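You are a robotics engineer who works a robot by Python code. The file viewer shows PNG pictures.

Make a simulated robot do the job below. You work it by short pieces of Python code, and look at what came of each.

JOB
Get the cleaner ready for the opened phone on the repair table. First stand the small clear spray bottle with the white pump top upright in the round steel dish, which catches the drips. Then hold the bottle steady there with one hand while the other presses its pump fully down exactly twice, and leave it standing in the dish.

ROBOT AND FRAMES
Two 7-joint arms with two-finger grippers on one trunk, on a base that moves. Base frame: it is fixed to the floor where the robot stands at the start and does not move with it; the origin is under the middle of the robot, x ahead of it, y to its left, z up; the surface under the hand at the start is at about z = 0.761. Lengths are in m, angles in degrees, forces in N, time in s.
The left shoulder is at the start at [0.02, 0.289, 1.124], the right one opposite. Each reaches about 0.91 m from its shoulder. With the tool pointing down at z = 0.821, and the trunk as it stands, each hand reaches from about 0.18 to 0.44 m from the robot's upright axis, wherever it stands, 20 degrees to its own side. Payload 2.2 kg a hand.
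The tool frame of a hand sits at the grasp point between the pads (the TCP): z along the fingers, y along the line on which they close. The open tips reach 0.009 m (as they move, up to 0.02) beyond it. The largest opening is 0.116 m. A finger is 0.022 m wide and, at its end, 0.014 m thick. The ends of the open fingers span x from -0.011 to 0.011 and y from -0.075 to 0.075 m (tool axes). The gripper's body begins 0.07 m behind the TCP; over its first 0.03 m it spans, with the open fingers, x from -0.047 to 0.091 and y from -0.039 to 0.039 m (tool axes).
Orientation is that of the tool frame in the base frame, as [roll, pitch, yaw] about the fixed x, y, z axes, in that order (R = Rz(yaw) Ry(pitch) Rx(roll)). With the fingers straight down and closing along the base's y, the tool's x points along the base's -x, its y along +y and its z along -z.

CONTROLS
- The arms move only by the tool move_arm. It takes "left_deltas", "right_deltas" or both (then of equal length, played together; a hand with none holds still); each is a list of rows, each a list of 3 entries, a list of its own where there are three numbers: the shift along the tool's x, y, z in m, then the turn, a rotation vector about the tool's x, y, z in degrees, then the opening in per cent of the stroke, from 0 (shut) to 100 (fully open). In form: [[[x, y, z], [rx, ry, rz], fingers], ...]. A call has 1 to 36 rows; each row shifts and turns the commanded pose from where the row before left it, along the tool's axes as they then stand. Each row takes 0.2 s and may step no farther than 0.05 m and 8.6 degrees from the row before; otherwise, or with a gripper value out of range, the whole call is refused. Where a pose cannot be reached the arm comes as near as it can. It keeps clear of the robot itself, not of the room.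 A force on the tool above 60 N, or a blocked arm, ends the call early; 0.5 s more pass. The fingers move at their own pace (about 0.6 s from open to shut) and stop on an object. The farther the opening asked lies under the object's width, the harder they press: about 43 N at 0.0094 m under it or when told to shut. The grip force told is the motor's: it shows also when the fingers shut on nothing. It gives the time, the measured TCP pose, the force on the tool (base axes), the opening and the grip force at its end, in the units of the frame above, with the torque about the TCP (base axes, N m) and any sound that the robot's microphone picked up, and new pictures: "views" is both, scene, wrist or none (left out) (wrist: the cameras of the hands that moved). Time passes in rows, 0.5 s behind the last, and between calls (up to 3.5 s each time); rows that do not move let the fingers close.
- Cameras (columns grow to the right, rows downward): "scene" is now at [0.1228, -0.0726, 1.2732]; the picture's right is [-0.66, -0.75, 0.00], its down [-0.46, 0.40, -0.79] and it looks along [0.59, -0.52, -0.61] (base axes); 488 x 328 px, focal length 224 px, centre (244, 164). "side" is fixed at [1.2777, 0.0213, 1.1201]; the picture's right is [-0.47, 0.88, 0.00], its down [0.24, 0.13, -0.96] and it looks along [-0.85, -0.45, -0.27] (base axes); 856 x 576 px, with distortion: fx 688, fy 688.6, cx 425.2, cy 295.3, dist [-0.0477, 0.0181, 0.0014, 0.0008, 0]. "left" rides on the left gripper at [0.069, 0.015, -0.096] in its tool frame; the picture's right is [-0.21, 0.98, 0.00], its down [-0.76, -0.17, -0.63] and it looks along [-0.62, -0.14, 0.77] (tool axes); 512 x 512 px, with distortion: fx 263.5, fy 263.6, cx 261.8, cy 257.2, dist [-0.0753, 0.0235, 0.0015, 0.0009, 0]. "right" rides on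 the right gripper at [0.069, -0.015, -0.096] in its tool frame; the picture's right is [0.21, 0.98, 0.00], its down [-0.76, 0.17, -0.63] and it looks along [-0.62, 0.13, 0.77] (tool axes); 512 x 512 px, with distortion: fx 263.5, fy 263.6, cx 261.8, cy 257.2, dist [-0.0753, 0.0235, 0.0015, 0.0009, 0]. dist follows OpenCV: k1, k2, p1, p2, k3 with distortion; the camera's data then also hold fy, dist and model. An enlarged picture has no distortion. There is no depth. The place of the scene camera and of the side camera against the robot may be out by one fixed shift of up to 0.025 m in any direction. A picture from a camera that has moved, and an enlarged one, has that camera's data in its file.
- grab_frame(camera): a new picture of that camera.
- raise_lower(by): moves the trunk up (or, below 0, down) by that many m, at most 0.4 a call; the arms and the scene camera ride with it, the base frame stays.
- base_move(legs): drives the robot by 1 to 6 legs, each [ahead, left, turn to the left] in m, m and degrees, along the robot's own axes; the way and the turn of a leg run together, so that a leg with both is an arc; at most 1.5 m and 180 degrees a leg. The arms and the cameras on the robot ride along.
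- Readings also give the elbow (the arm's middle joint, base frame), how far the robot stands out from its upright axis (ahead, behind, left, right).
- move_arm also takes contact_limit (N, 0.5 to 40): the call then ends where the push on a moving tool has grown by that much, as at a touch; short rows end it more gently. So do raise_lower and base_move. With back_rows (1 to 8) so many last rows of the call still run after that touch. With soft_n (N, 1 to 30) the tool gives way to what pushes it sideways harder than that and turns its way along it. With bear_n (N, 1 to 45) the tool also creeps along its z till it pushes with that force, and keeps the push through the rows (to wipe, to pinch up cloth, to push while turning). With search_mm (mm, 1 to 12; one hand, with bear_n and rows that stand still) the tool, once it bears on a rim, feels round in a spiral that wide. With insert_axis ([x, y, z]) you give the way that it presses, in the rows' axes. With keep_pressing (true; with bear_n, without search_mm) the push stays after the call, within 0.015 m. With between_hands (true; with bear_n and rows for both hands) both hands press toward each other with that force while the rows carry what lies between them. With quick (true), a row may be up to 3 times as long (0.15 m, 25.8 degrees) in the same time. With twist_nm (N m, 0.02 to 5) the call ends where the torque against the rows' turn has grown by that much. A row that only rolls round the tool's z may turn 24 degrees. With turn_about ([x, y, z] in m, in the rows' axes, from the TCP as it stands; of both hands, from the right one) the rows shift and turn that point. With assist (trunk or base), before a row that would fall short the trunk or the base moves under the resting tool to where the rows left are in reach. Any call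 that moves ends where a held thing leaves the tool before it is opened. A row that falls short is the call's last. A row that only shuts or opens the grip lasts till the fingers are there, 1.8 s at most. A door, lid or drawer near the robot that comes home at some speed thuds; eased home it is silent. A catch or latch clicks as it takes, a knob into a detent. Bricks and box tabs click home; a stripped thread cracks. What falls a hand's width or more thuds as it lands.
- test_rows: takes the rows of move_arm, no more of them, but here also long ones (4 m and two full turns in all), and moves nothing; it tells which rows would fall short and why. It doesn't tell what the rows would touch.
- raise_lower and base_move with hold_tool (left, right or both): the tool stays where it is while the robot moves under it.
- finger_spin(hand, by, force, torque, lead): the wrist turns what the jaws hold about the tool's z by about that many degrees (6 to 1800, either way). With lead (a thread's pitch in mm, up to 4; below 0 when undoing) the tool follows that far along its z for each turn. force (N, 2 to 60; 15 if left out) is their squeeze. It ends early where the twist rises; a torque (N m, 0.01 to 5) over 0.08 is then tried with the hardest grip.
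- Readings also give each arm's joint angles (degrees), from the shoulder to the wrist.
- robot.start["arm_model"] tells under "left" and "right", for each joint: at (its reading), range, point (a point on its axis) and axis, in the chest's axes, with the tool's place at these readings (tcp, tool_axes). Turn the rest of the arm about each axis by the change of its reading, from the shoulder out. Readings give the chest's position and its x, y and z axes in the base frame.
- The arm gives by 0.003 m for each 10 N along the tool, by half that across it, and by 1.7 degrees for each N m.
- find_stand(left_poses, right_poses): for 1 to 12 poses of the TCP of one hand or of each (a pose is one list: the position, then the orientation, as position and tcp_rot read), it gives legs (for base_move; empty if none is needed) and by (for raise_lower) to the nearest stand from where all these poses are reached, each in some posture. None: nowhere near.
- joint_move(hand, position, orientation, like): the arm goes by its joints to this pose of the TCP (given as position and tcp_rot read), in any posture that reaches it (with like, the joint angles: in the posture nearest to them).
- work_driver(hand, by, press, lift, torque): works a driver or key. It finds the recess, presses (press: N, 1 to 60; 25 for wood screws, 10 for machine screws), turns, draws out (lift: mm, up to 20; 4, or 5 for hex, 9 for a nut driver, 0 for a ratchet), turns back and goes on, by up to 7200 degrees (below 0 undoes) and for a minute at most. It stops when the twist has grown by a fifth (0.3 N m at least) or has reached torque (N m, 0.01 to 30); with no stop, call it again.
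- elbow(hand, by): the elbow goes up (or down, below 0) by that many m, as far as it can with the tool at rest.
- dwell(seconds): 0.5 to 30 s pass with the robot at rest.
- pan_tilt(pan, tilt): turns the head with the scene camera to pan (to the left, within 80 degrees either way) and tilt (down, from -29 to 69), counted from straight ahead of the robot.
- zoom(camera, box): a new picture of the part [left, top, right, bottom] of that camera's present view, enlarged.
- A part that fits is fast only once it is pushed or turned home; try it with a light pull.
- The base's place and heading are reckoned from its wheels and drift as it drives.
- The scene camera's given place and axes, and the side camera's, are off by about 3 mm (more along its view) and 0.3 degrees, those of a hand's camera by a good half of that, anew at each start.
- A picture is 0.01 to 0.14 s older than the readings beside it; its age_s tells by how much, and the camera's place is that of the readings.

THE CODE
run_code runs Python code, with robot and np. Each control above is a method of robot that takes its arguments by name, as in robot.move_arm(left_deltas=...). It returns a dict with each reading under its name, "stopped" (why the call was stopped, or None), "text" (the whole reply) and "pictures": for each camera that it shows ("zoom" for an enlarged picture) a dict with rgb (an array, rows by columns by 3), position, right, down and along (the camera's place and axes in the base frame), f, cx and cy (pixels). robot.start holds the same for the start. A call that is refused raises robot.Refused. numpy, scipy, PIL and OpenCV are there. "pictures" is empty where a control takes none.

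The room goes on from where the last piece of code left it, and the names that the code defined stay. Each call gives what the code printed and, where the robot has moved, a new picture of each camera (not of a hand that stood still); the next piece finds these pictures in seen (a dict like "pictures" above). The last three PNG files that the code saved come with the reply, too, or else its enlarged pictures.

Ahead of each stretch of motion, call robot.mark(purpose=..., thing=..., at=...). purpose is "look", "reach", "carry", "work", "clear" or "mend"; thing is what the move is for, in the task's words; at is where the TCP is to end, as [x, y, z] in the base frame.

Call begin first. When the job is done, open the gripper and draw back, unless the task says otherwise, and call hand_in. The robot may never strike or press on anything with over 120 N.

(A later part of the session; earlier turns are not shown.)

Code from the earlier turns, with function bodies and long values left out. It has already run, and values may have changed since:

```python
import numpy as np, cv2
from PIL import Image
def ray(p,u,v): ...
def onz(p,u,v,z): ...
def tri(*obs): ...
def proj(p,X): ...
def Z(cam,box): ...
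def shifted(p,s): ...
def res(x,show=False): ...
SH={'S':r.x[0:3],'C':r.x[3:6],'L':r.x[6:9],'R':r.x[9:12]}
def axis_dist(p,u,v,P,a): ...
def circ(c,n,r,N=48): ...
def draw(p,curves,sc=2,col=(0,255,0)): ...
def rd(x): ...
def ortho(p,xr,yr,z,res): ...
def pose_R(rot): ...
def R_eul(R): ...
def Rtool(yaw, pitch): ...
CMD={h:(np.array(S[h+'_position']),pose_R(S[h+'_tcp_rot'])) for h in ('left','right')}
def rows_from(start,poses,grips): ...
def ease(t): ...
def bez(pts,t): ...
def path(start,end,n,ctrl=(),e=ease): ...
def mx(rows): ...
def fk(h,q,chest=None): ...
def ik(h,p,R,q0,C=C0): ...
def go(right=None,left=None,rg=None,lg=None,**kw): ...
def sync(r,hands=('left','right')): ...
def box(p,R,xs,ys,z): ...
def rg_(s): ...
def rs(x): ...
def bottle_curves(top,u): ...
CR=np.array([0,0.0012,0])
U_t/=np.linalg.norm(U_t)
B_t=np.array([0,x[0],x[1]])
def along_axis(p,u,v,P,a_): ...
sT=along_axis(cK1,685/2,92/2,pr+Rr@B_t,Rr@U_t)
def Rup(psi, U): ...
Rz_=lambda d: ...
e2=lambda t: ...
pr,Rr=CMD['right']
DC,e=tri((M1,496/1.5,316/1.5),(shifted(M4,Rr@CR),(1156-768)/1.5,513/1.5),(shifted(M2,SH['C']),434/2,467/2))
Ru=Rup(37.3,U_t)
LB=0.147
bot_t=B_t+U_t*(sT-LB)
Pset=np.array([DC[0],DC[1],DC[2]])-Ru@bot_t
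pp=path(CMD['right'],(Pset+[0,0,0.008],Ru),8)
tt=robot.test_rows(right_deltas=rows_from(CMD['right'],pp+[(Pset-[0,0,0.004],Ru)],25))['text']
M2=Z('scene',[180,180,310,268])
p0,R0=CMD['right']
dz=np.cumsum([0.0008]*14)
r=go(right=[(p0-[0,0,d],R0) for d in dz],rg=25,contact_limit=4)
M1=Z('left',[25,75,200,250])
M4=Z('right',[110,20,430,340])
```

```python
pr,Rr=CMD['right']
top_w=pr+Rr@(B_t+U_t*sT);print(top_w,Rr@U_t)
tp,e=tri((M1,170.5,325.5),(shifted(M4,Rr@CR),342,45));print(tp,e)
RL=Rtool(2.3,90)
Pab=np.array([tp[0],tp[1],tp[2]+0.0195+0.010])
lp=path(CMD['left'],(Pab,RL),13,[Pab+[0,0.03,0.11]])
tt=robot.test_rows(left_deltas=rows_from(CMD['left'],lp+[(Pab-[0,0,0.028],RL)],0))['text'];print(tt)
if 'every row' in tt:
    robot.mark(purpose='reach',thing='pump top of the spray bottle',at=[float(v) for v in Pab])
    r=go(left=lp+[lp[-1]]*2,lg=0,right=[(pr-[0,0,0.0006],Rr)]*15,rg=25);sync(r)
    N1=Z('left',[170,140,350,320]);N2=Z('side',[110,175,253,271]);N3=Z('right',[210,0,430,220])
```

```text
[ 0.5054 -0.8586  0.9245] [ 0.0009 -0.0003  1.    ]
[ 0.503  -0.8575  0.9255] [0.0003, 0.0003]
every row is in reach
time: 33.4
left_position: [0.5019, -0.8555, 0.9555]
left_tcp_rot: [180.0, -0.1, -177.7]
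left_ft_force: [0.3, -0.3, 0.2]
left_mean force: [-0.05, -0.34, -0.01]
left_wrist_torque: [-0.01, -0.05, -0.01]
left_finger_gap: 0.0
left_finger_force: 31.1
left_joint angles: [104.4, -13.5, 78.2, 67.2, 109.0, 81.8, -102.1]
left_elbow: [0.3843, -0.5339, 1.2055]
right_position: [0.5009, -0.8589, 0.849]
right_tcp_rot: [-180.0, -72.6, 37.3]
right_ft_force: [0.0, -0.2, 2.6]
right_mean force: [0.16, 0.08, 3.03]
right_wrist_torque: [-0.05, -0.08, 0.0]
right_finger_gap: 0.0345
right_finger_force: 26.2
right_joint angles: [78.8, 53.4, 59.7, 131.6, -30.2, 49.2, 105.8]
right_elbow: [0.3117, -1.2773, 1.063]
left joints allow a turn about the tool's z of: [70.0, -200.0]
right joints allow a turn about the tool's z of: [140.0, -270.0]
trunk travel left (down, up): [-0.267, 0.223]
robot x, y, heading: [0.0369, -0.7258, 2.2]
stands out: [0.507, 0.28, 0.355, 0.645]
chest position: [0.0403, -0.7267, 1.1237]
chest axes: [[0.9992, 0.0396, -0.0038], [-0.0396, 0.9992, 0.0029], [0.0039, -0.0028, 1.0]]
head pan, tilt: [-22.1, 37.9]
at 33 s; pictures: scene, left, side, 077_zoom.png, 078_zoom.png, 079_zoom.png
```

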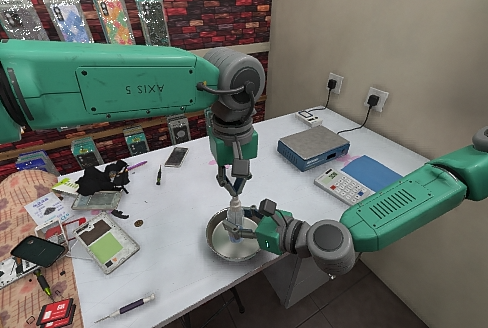

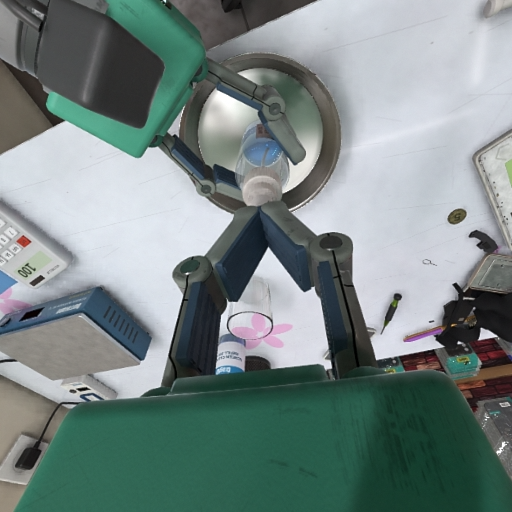

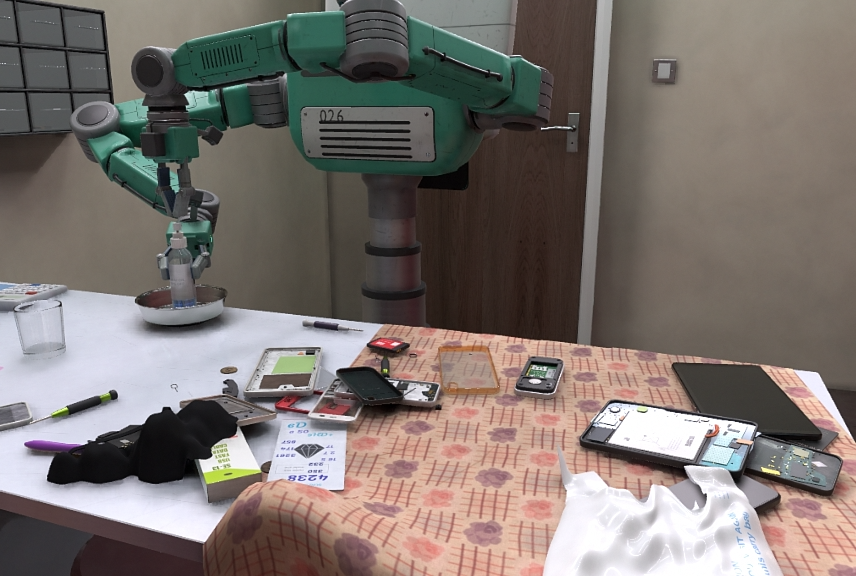

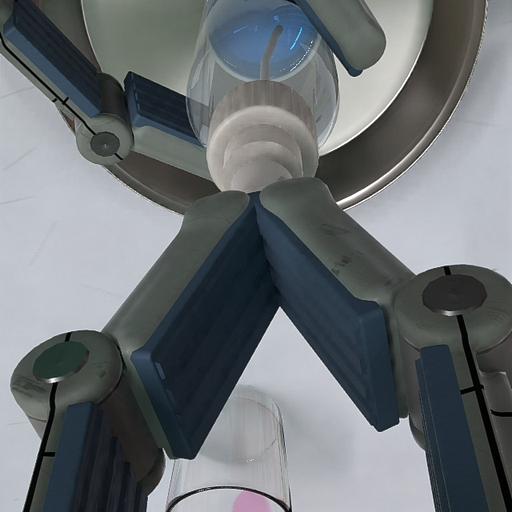

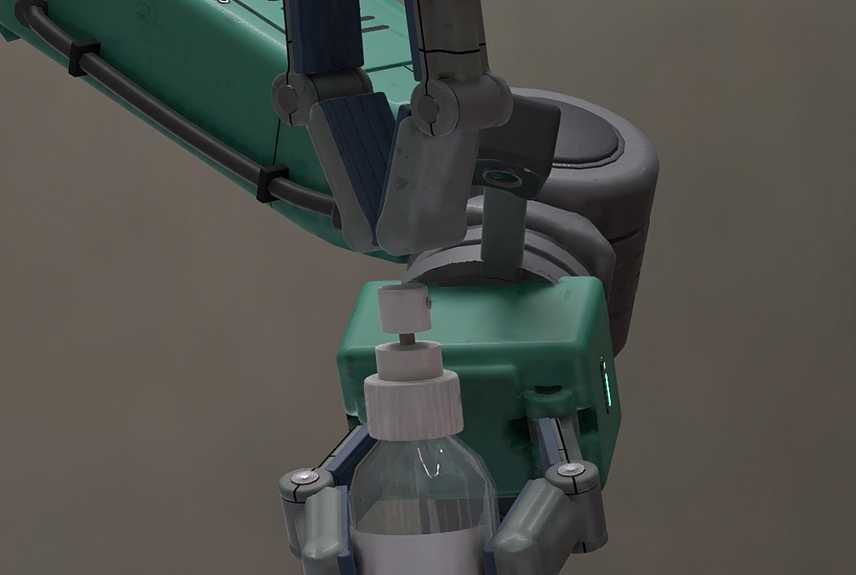

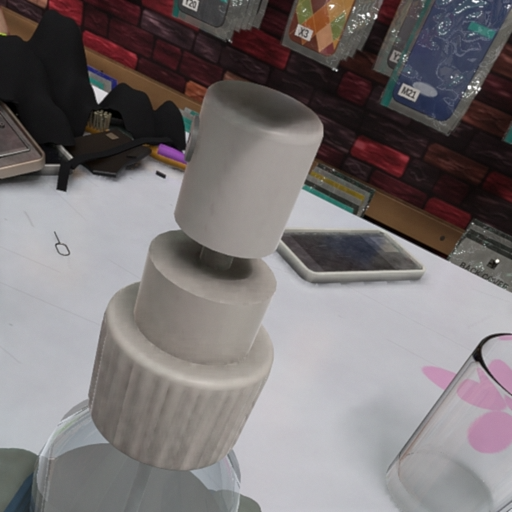

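```python
N4=Z('scene',[195,172,277,227])
pl,Rl=CMD['left'];pr,Rr=CMD['right']
def tipbox(): 
    return [box(pl,Rl,(-.011,.011),(-.0075,.0075),0.0195),np.array([pl+Rl@[-.011,0,0.0175],pl+Rl@[.011,0,0.0175]])]
under=pl+Rl@np.array([0,0,0.030])
cs=tipbox()+[circ(under-np.array([0,0,s]),[0,0,1],rr) for s,rr in [(0,0.0066),(0.012,0.0066),(0.0165,0.0085),(0.0245,0.0085),(0.0245,0.013),(0.039,0.013)]]
Image.fromarray(draw(N1,cs,2)).save('a.png')
Image.fromarray(draw(shifted(N4,SH['C']),cs,2)).save('b.png')
Image.fromarray(draw(shifted(N2,SH['S']+[0.0064,0.013,0.002]),cs,1.3)).save('c.png')
```

```text
at 33 s; pictures: a.png, b.png, c.png
```

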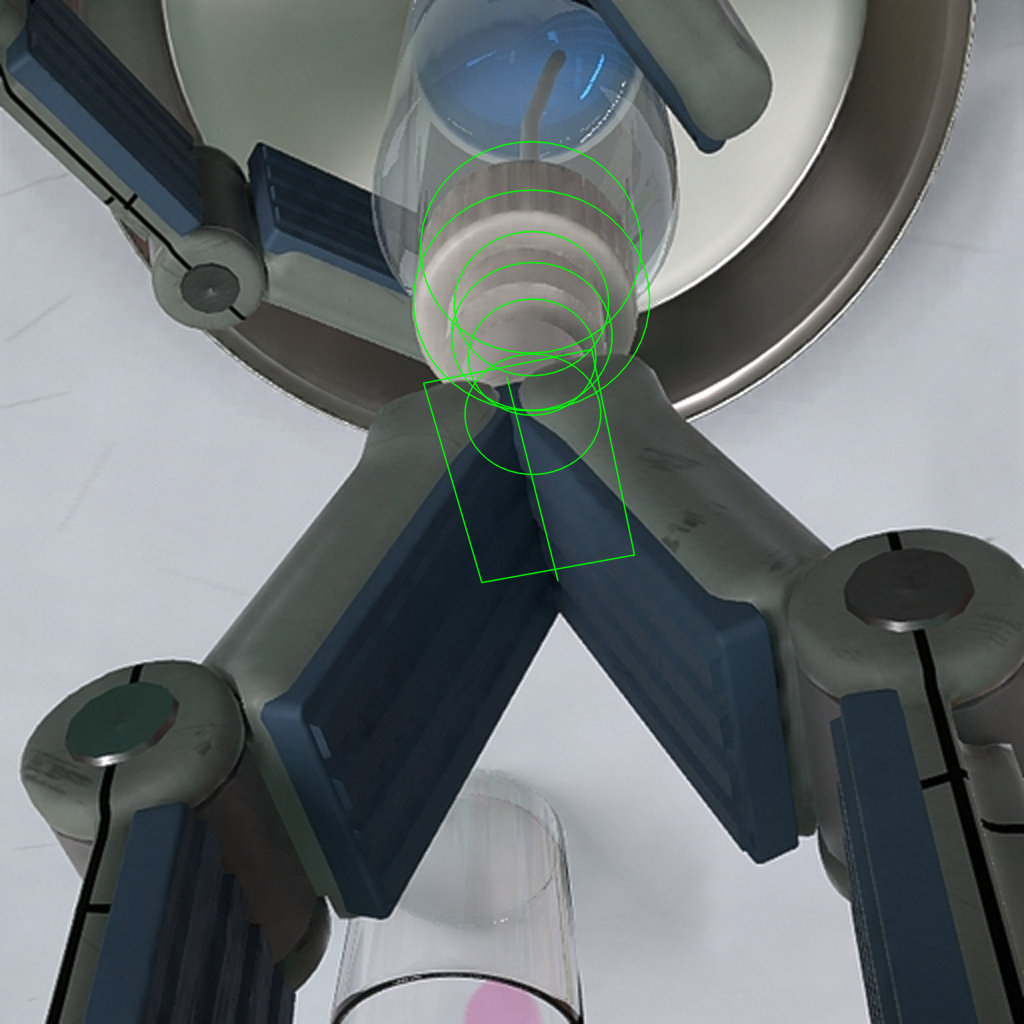

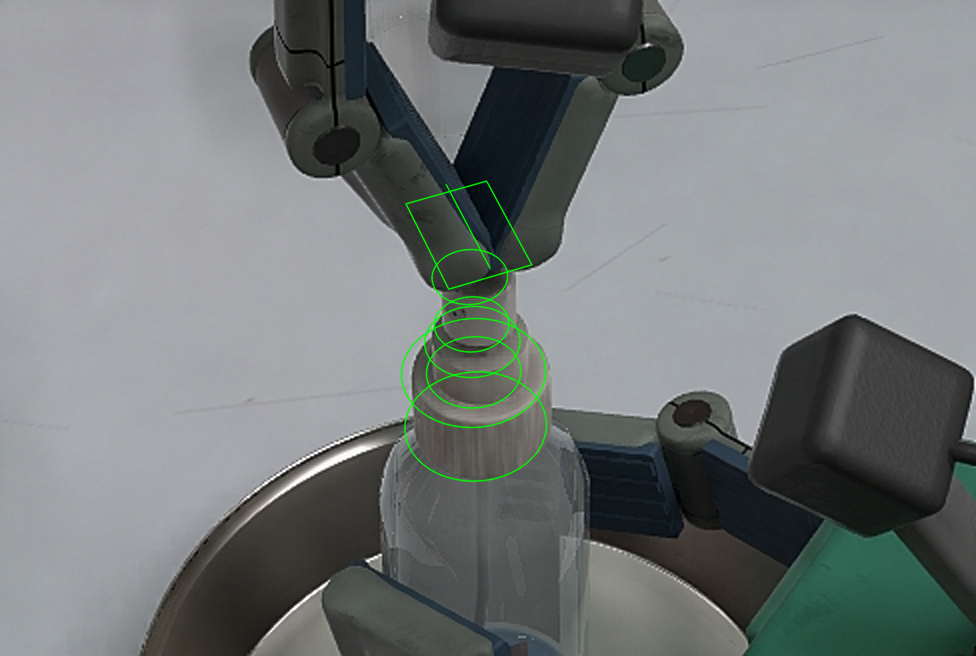

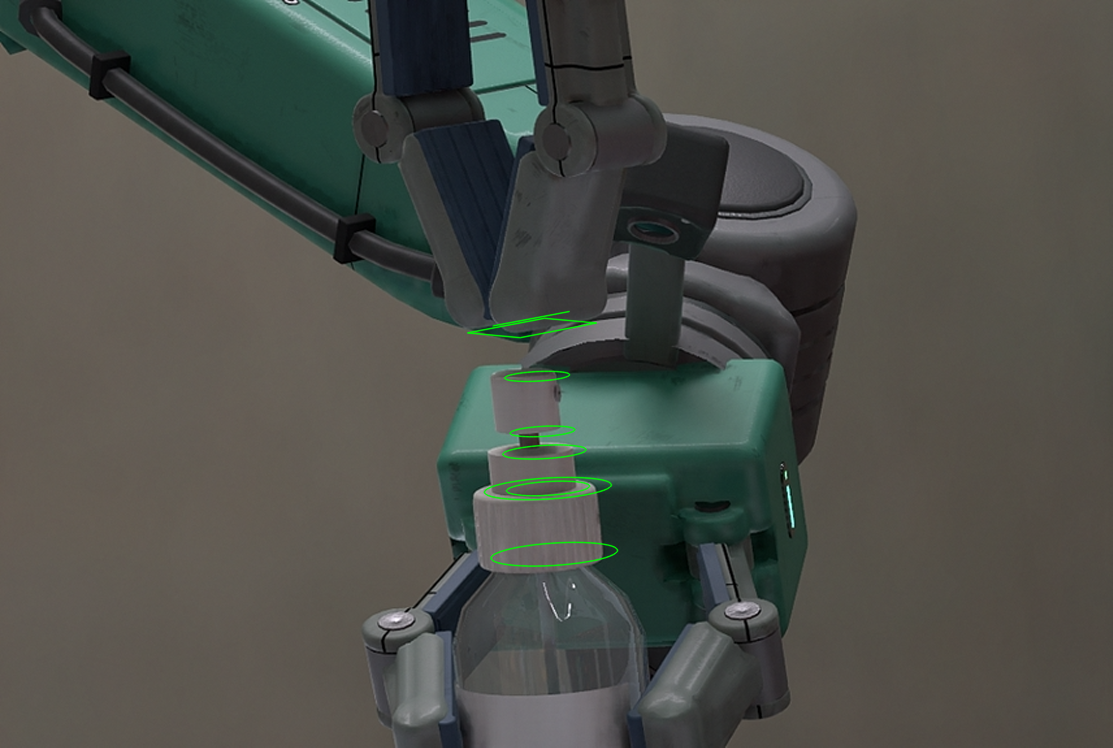

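```python
P0=pl+np.array([0.0018,-0.0011,0]);RL=Rl
N2up=N2;N3up=N3
robot.mark(purpose='work',thing='pump top of the spray bottle',at=[float(v) for v in P0-[0,0,0.020]])
ds=[0.003,0.0065,0.010,0.013,0.016,0.0185,0.020,0.020,0.020]
r=go(left=[(P0-[0,0,d],RL) for d in ds],lg=0)
N2=Z('side',[110,175,253,271]);N3=Z('right',[210,0,430,220])
```

```text
time: 35.3
left_position: [0.504, -0.8566, 0.9403]
left_tcp_rot: [-179.9, -0.1, -177.7]
left_ft_force: [-0.9, -1.1, 11.1]
left_mean force: [-0.77, -0.16, 10.52]
left_wrist_torque: [0.0, 0.04, 0.0]
left_finger_gap: 0.0
left_finger_force: 36.5
left_joint angles: [102.9, -13.8, 77.3, 66.8, 108.0, 80.6, -102.2]
left_elbow: [0.3917, -0.5387, 1.1928]
right_position: [0.5008, -0.8589, 0.8489]
right_tcp_rot: [179.9, -72.7, 37.4]
right_ft_force: [1.2, 0.1, 1.9]
right_mean force: [1.24, -0.08, 1.51]
right_wrist_torque: [-0.03, -0.05, -0.01]
right_finger_gap: 0.0345
right_finger_force: 26.1
right_joint angles: [78.7, 53.3, 59.7, 131.5, -30.2, 49.1, 105.9]
right_elbow: [0.3117, -1.2773, 1.063]
left joints allow a turn about the tool's z of: [70.0, -200.0]
trunk travel left (down, up): [-0.267, 0.223]
robot x, y, heading: [0.0369, -0.7258, 2.2]
stands out: [0.509, 0.28, 0.355, 0.644]
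chest position: [0.04, -0.7268, 1.1236]
chest axes: [[0.9992, 0.0396, -0.0029], [-0.0396, 0.9992, 0.0027], [0.0031, -0.0026, 1.0]]
head pan, tilt: [-22.1, 37.9]
heard: click
at 35 s; pictures: scene, left, side, 083_zoom.png, 084_zoom.png
```

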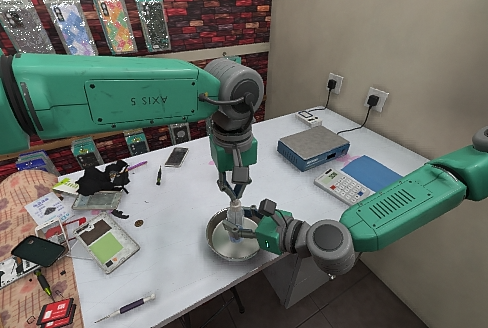

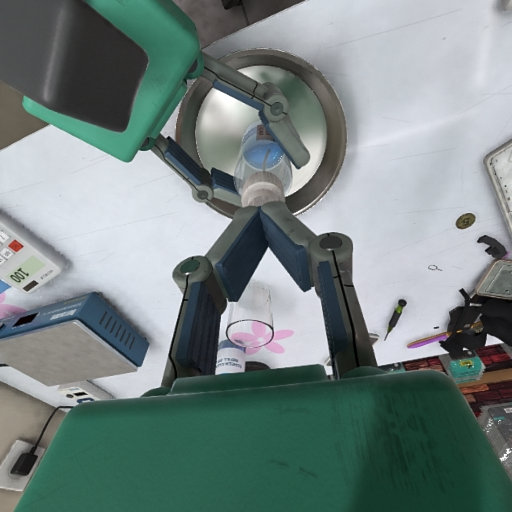

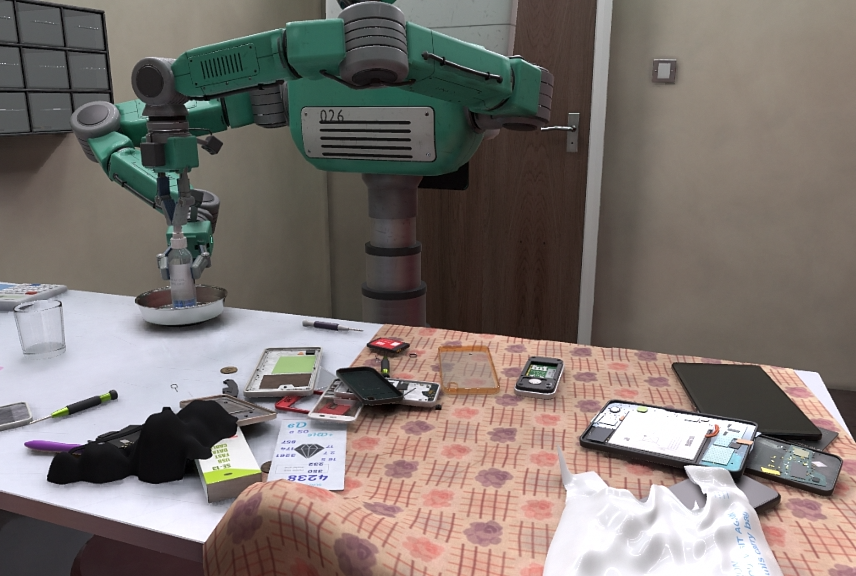

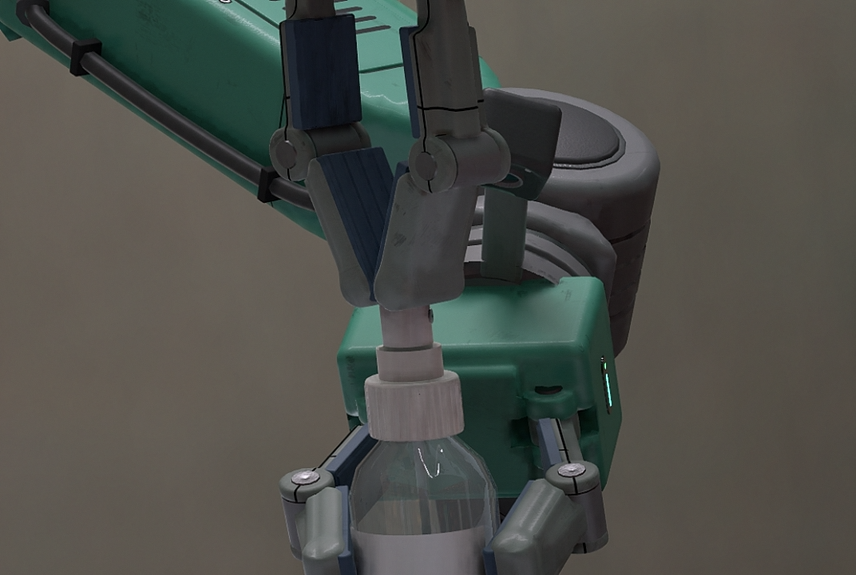

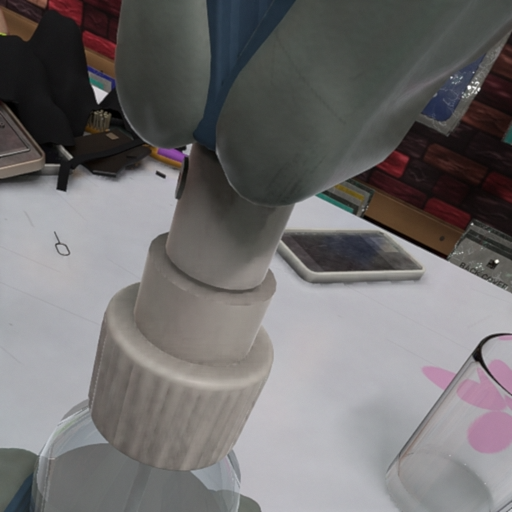

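```python
N3a=N3
robot.mark(purpose='work',thing='pump top of the spray bottle',at=[float(v) for v in P0-[0,0,0.0225]])
r=go(left=[(P0-[0,0,d],RL) for d in [0.0213,0.0225,0.0225,0.0225]],lg=0)
N3=Z('right',[210,0,430,220]);N3b=N3
Image.fromarray(np.hstack([N3up['rgb'],N3a['rgb'],N3['rgb']])).save('a.png')
```

```text
time: 36.2
left_position: [0.5039, -0.8564, 0.938]
left_tcp_rot: [-179.9, -0.1, -177.7]
left_ft_force: [-1.5, 0.0, 13.0]
left_mean force: [-0.34, -0.24, 12.29]
left_wrist_torque: [-0.01, 0.03, -0.02]
left_finger_gap: 0.0
left_finger_force: 37.0
left_joint angles: [102.8, -13.9, 77.2, 66.7, 107.9, 80.5, -102.2]
left_elbow: [0.3875, -0.5373, 1.1936]
right_position: [0.5008, -0.8589, 0.8489]
right_tcp_rot: [-180.0, -72.6, 37.3]
right_ft_force: [0.3, 0.2, 2.6]
right_mean force: [1.45, -0.64, 1.4]
right_wrist_torque: [-0.01, -0.03, 0.0]
right_finger_gap: 0.0345
right_finger_force: 26.0
right_joint angles: [78.7, 53.3, 59.7, 131.5, -30.2, 49.1, 105.9]
right_elbow: [0.3117, -1.2773, 1.063]
left joints allow a turn about the tool's z of: [70.0, -200.0]
trunk travel left (down, up): [-0.267, 0.223]
robot x, y, heading: [0.0369, -0.7258, 2.2]
stands out: [0.509, 0.28, 0.355, 0.644]
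chest position: [0.0398, -0.7267, 1.1236]
chest axes: [[0.9992, 0.0396, -0.0028], [-0.0396, 0.9992, 0.0027], [0.0029, -0.0025, 1.0]]
head pan, tilt: [-22.1, 37.9]
at 36 s; pictures: scene, side, a.png
```

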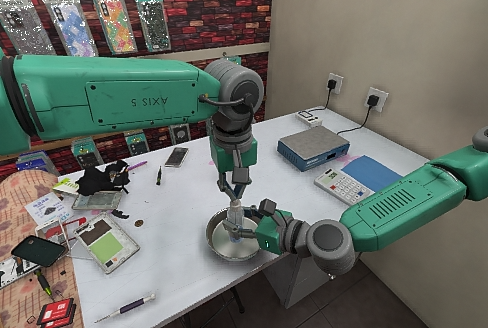

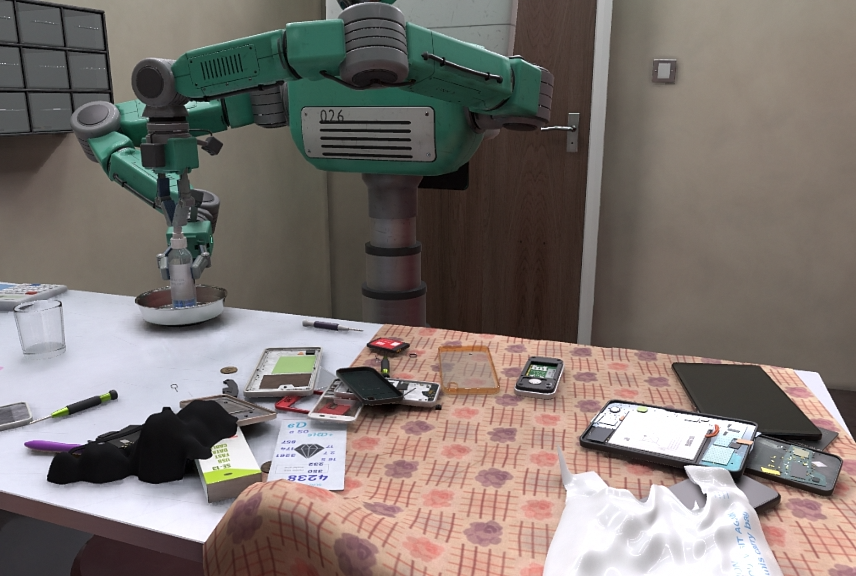

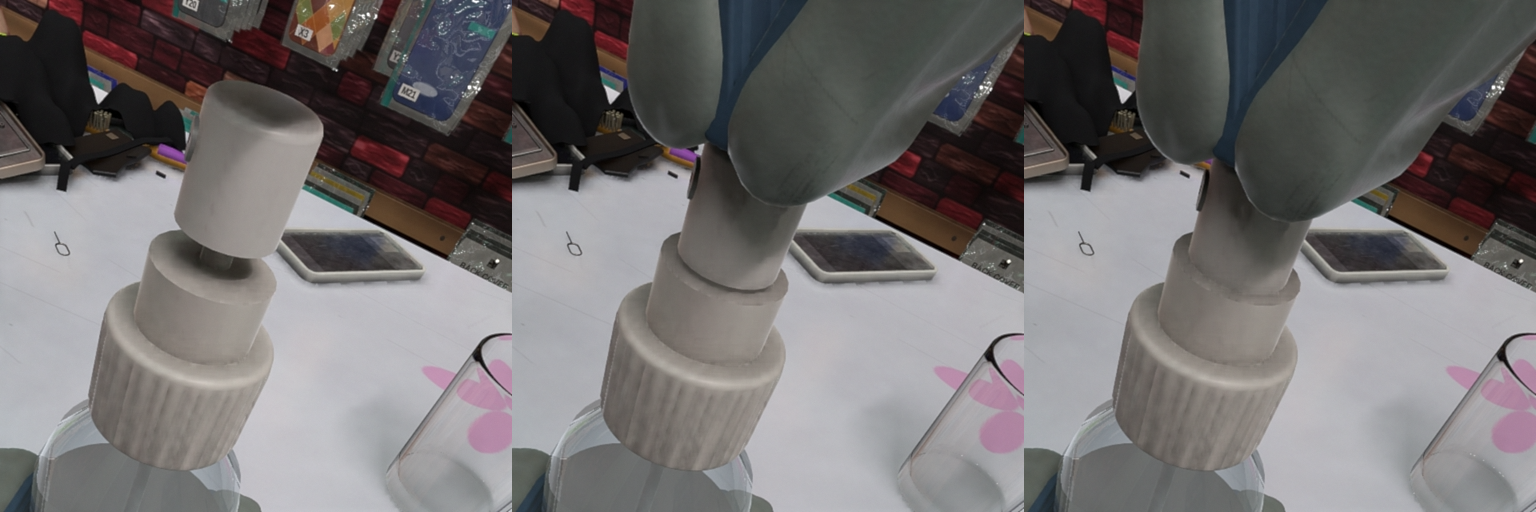

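```python
robot.mark(purpose='work',thing='pump top of the spray bottle',at=[float(v) for v in P0-[0,0,0.0265]])
r=go(left=[(P0-[0,0,d],RL) for d in [0.024,0.0255,0.0265,0.0265,0.0265]],lg=0)
N3=Z('right',[210,0,430,220]);N3c=N3
Image.fromarray(np.hstack([N3a['rgb'],N3b['rgb'],N3['rgb']])).save('a.png')
```

```text
time: 37.3
left_position: [0.5033, -0.857, 0.937]
left_tcp_rot: [-179.8, 0.0, -177.7]
left_ft_force: [0.0, -0.3, 22.0]
left_mean force: [-0.42, 0.48, 21.94]
left_wrist_torque: [0.01, 0.02, -0.03]
left_finger_gap: 0.0
left_finger_force: 36.9
left_joint angles: [102.7, -13.8, 77.1, 66.8, 107.8, 80.3, -102.1]
left_elbow: [0.3871, -0.5377, 1.1941]
right_position: [0.5005, -0.8588, 0.8488]
right_tcp_rot: [179.7, -72.8, 37.5]
right_ft_force: [1.4, 0.0, -0.2]
right_mean force: [1.67, -0.92, -0.16]
right_wrist_torque: [0.01, -0.06, -0.02]
right_finger_gap: 0.0345
right_finger_force: 25.9
right_joint angles: [78.7, 53.3, 59.7, 131.4, -30.4, 49.1, 106.0]
right_elbow: [0.3114, -1.2791, 1.0593]
left joints allow a turn about the tool's z of: [70.0, -200.0]
trunk travel left (down, up): [-0.267, 0.223]
robot x, y, heading: [0.0369, -0.7258, 2.2]
stands out: [0.508, 0.28, 0.355, 0.644]
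chest position: [0.0383, -0.7263, 1.1231]
chest axes: [[0.9992, 0.0396, -0.0021], [-0.0396, 0.9992, 0.0024], [0.0022, -0.0023, 1.0]]
head pan, tilt: [-22.1, 37.9]
at 37 s; pictures: scene, side, a.png
```

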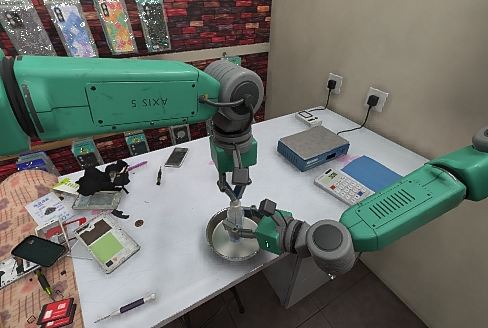

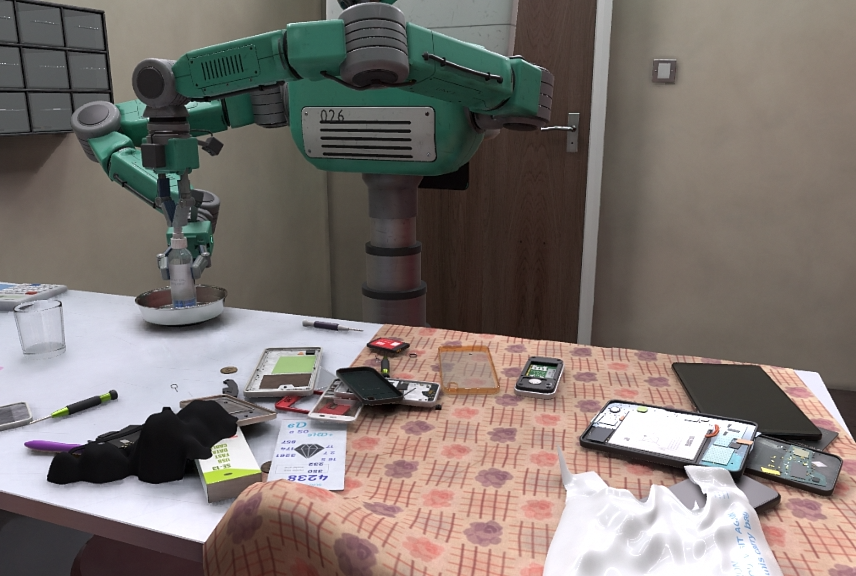

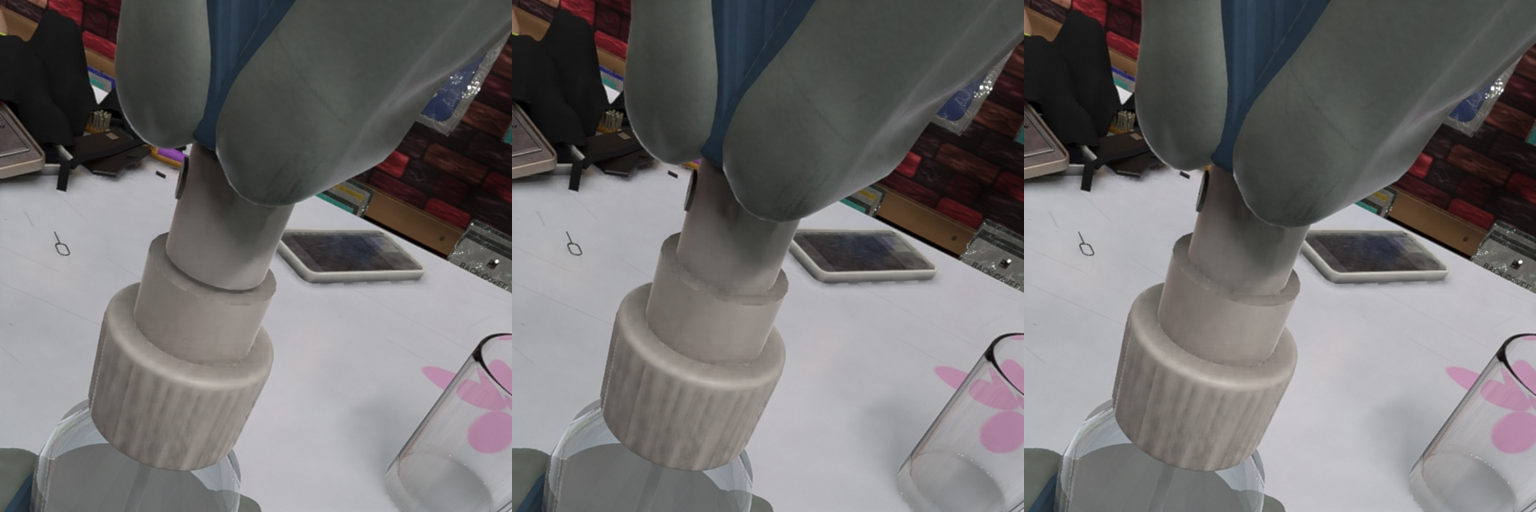

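```python
robot.mark(purpose='work',thing='pump top of the spray bottle',at=[float(v) for v in P0-[0,0,0.006]])
r=go(left=[(P0-[0,0,d],RL) for d in [0.022,0.015,0.009,0.006]],lg=0)
N3=Z('right',[210,0,430,220]);N2=Z('side',[110,175,253,271])
Image.fromarray(np.hstack([N3up['rgb'],N3['rgb'],N2['rgb'][30:542,200:650]])).save('a.png')
```

```text
time: 38.4
left_position: [0.5037, -0.856, 0.9486]
left_tcp_rot: [179.8, -0.2, -177.7]
left_ft_force: [-0.1, 0.2, 0.2]
left_wrist_torque: [-0.01, -0.01, -0.01]
left_finger_gap: 0.0
left_finger_force: 31.0
left_joint angles: [103.6, -13.8, 77.9, 66.6, 108.4, 81.5, -102.4]
left_elbow: [0.3897, -0.5384, 1.2014]
right_position: [0.5008, -0.8589, 0.849]
right_tcp_rot: [-179.8, -72.7, 37.1]
right_ft_force: [0.0, 1.0, 1.6]
right_wrist_torque: [0.03, -0.02, 0.01]
right_finger_gap: 0.0345
right_finger_force: 25.3
right_joint angles: [78.8, 53.4, 59.7, 131.7, -30.1, 49.2, 105.8]
right_elbow: [0.3076, -1.2822, 1.0611]
left joints allow a turn about the tool's z of: [70.0, -200.0]
trunk travel left (down, up): [-0.267, 0.223]
robot x, y, heading: [0.0369, -0.7258, 2.2]
stands out: [0.509, 0.28, 0.355, 0.645]
chest position: [0.0403, -0.727, 1.1216]
chest axes: [[0.9992, 0.0396, -0.0037], [-0.0396, 0.9992, 0.003], [0.0038, -0.0028, 1.0]]
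head pan, tilt: [-22.1, 37.9]
at 38 s; pictures: scene, left, side, a.png
```

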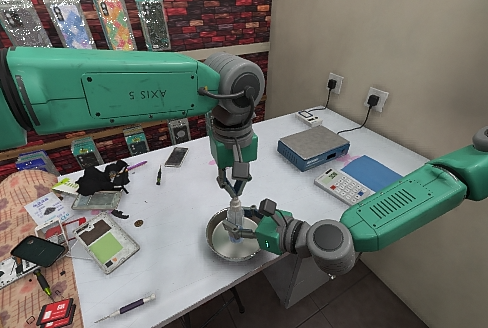

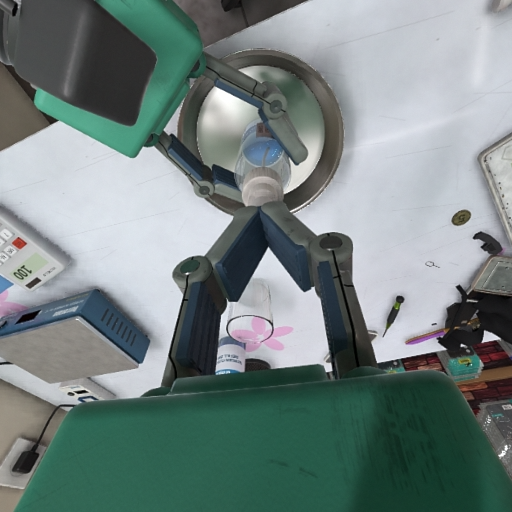

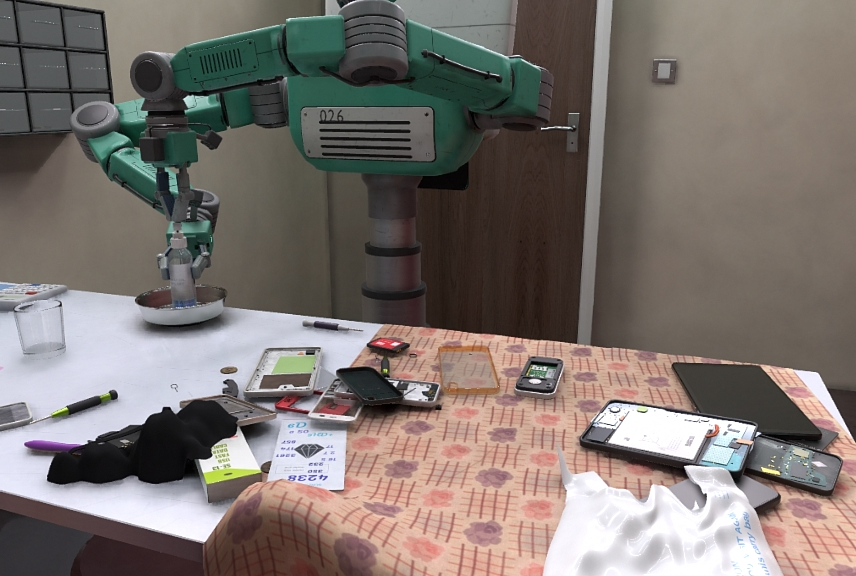

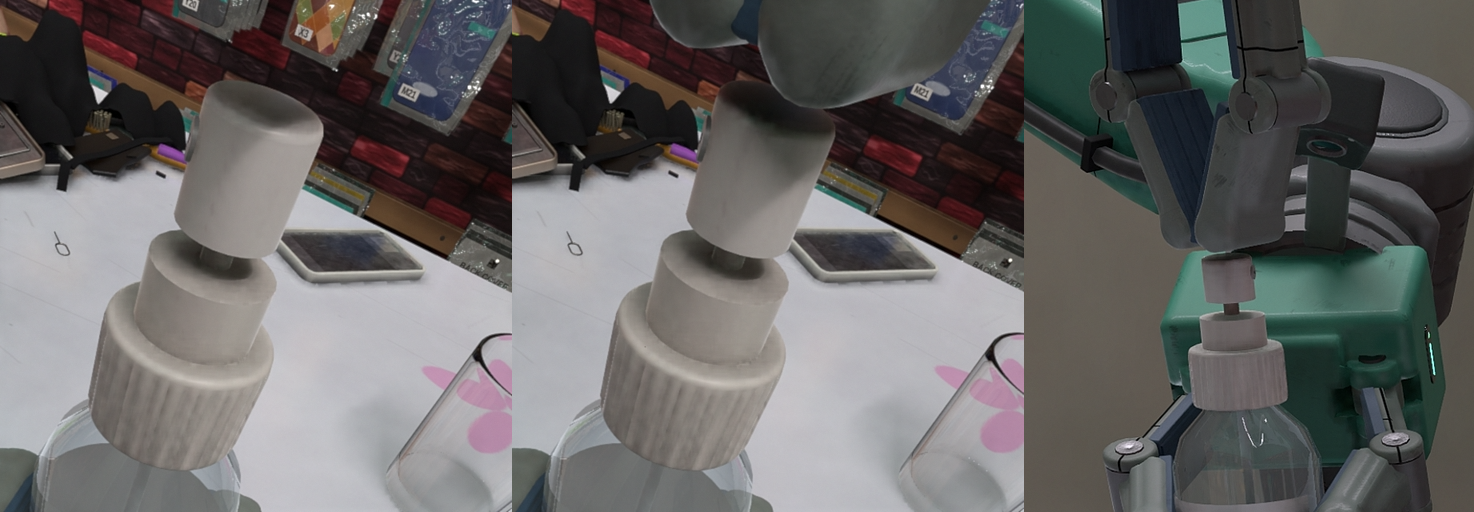

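```python
robot.mark(purpose='work',thing='pump top of the spray bottle',at=[float(v) for v in P0-[0,0,0.026]])
r=go(left=[(P0-[0,0,d],RL) for d in [0.009,0.014,0.019,0.0235,0.026,0.026,0.026]],lg=0)
N3=Z('right',[210,0,430,220]);N2=Z('side',[110,175,253,271])
Image.fromarray(np.hstack([N3c['rgb'],N3['rgb'],N2['rgb'][30:542,200:650]])).save('a.png')
```

```text
time: 39.9
left_position: [0.5029, -0.8556, 0.938]
left_tcp_rot: [-179.9, 0.0, -177.7]
left_ft_force: [-0.7, 3.1, 18.8]
left_mean force: [-1.51, 2.31, 19.23]
left_wrist_torque: [0.05, 0.05, -0.01]
left_finger_gap: 0.0
left_finger_force: 36.4
left_joint angles: [102.6, -14.0, 77.3, 66.6, 107.7, 80.6, -102.3]
left_elbow: [0.3895, -0.5385, 1.1924]
right_position: [0.5007, -0.8592, 0.8488]
right_tcp_rot: [-179.1, -72.8, 36.5]
right_ft_force: [1.0, -2.2, 0.3]
right_mean force: [1.45, -1.55, 0.11]
right_wrist_torque: [0.11, 0.01, -0.01]
right_finger_gap: 0.0345
right_finger_force: 26.1
right_joint angles: [78.6, 53.5, 59.8, 131.3, -30.5, 48.9, 106.3]
right_elbow: [0.3095, -1.2797, 1.0602]
left joints allow a turn about the tool's z of: [70.0, -200.0]
trunk travel left (down, up): [-0.267, 0.223]
robot x, y, heading: [0.0369, -0.7258, 2.2]
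stands out: [0.509, 0.28, 0.356, 0.644]
chest position: [0.04, -0.7277, 1.1225]
chest axes: [[0.9992, 0.0396, -0.0022], [-0.0396, 0.9992, 0.0023], [0.0023, -0.0022, 1.0]]
head pan, tilt: [-22.1, 37.9]
heard: click
at 40 s; pictures: scene, left, side, a.png
```

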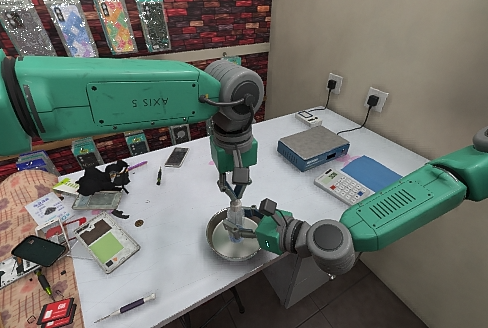

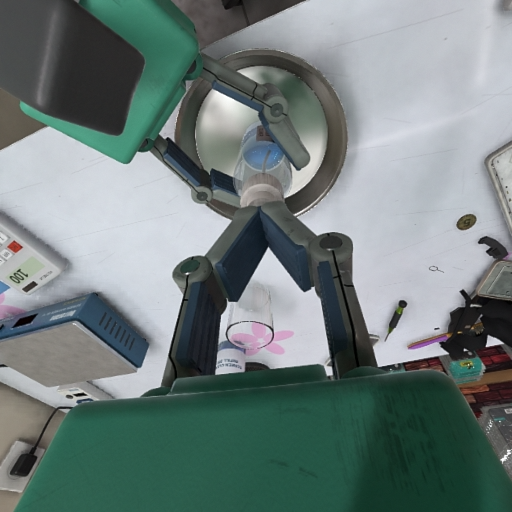

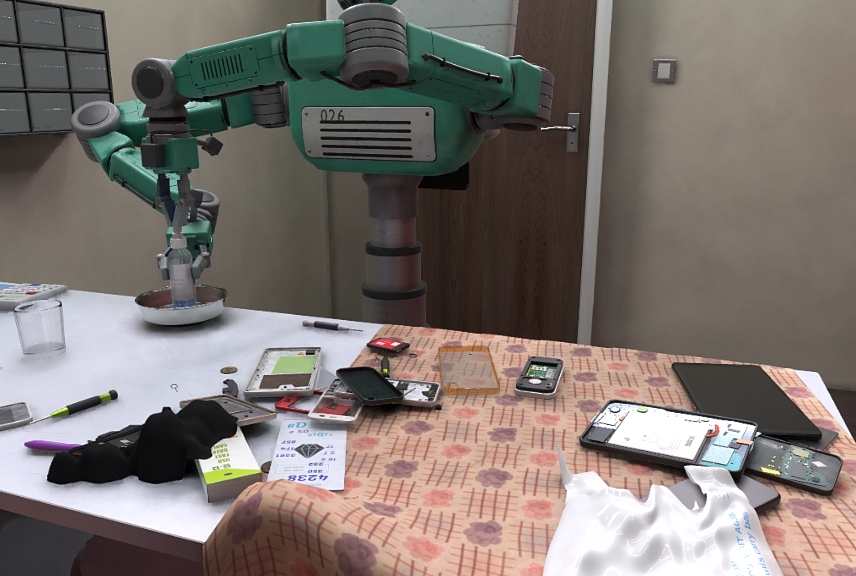

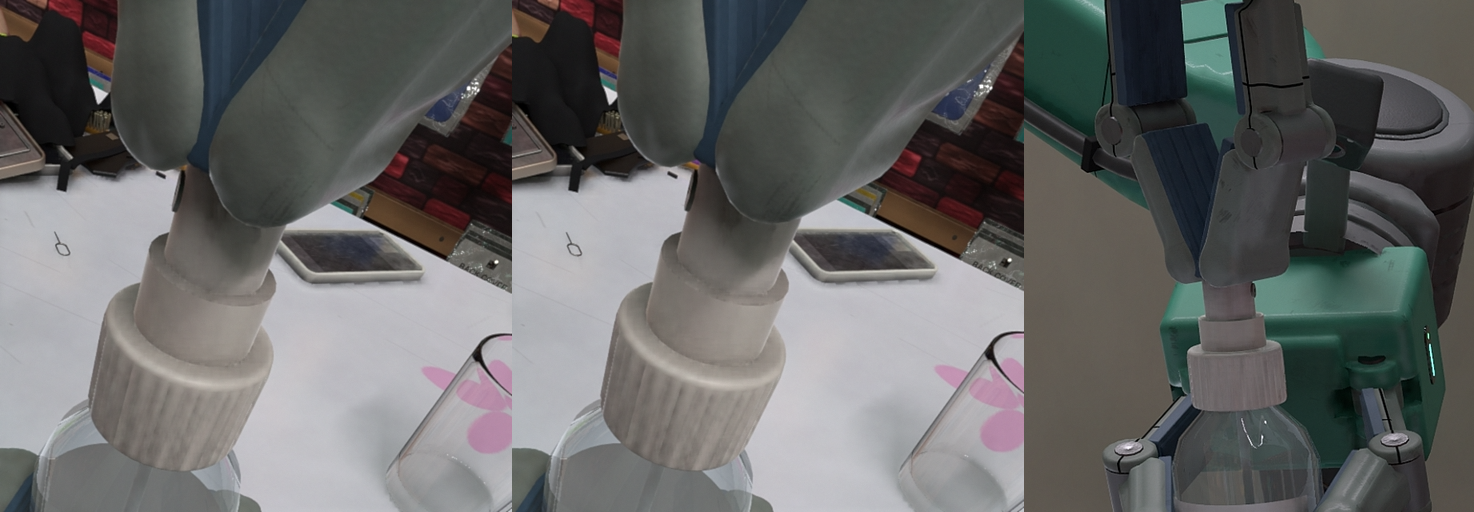

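```python
PLe=np.array([0.49,-0.73,1.06])
lp=path(CMD['left'],(PLe,RL),12,[CMD['left'][0]+[0,0,0.06],CMD['left'][0]+[0,0,0.125]])
pr,Rr=CMD['right']
PRe=pr-Rr[:,2]*0.10+np.array([0.0,0,0.02])
rp=[CMD['right']]*4+path(CMD['right'],(PRe,Rr),8)
t1=robot.test_rows(left_deltas=rows_from(CMD['left'],lp,0))['text'];print(t1)
if 'every row' in t1:
    robot.mark(purpose='clear',thing='pump top of the spray bottle',at=[float(v) for v in PLe])
    r=go(left=lp,lg=[0]*6+[15,35,55,75,90,100])
    rgs=[31,38,52,70,85]+[100]*7
    t2=robot.test_rows(right_deltas=rows_from(CMD['right'],rp,rgs))['text'];print(t2)
    if 'every row' in t2 and r['stopped'] is None and np.linalg.norm(r['right_ft_force'][:2])<2.5:
        robot.mark(purpose='clear',thing='spray bottle',at=[float(v) for v in PRe])
        r=go(right=rp,rg=rgs);sync(r)
E1=Z('side',[90,200,290,335]);E2=Z('scene',[180,180,310,268]);E3=Z('side',[420,310,800,565])
```

```text
every row is in reach
time: 42.8
left_position: [0.4899, -0.7298, 1.0595]
left_tcp_rot: [-179.9, 0.0, -177.8]
left_ft_force: [0.0, 0.1, 0.9]
left_wrist_torque: [0.01, -0.03, 0.0]
left_finger_gap: 0.1143
left_finger_force: 0.1
left_joint angles: [114.1, 7.3, 83.5, 87.8, 113.9, 87.7, -101.3]
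left_elbow: [0.378, -0.4071, 1.2678]
right_position: [0.5008, -0.859, 0.849]
right_tcp_rot: [-179.9, -72.7, 37.0]
right_ft_force: [0.0, 0.8, 2.8]
right_wrist_torque: [-0.01, -0.03, -0.01]
right_finger_gap: 0.0345
right_finger_force: 25.7
right_joint angles: [78.8, 53.5, 59.7, 131.7, -30.3, 49.1, 105.9]
right_elbow: [0.3088, -1.2806, 1.0597]
left joints allow a turn about the tool's z of: [70.0, -300.0]
trunk travel left (down, up): [-0.267, 0.223]
robot x, y, heading: [0.0369, -0.7258, 2.2]
stands out: [0.5, 0.28, 0.364, 0.644]
chest position: [0.0399, -0.7268, 1.1212]
chest axes: [[0.9992, 0.0396, -0.0037], [-0.0396, 0.9992, 0.002], [0.0038, -0.0019, 1.0]]
head pan, tilt: [-22.1, 37.9]
right hand would fall short: row 10, 11, 12 (row 10: joint 4 at its end (1 is at the shoulder); short by 0.009 m and 0.0 degrees; the last pose is in reach with the trunk moved by 0.05 m; with assist the robot looks for a place from which the rows are in reach)
at 43 s; pictures: scene, left, side, 103_zoom.png, 104_zoom.png, 105_zoom.png
```

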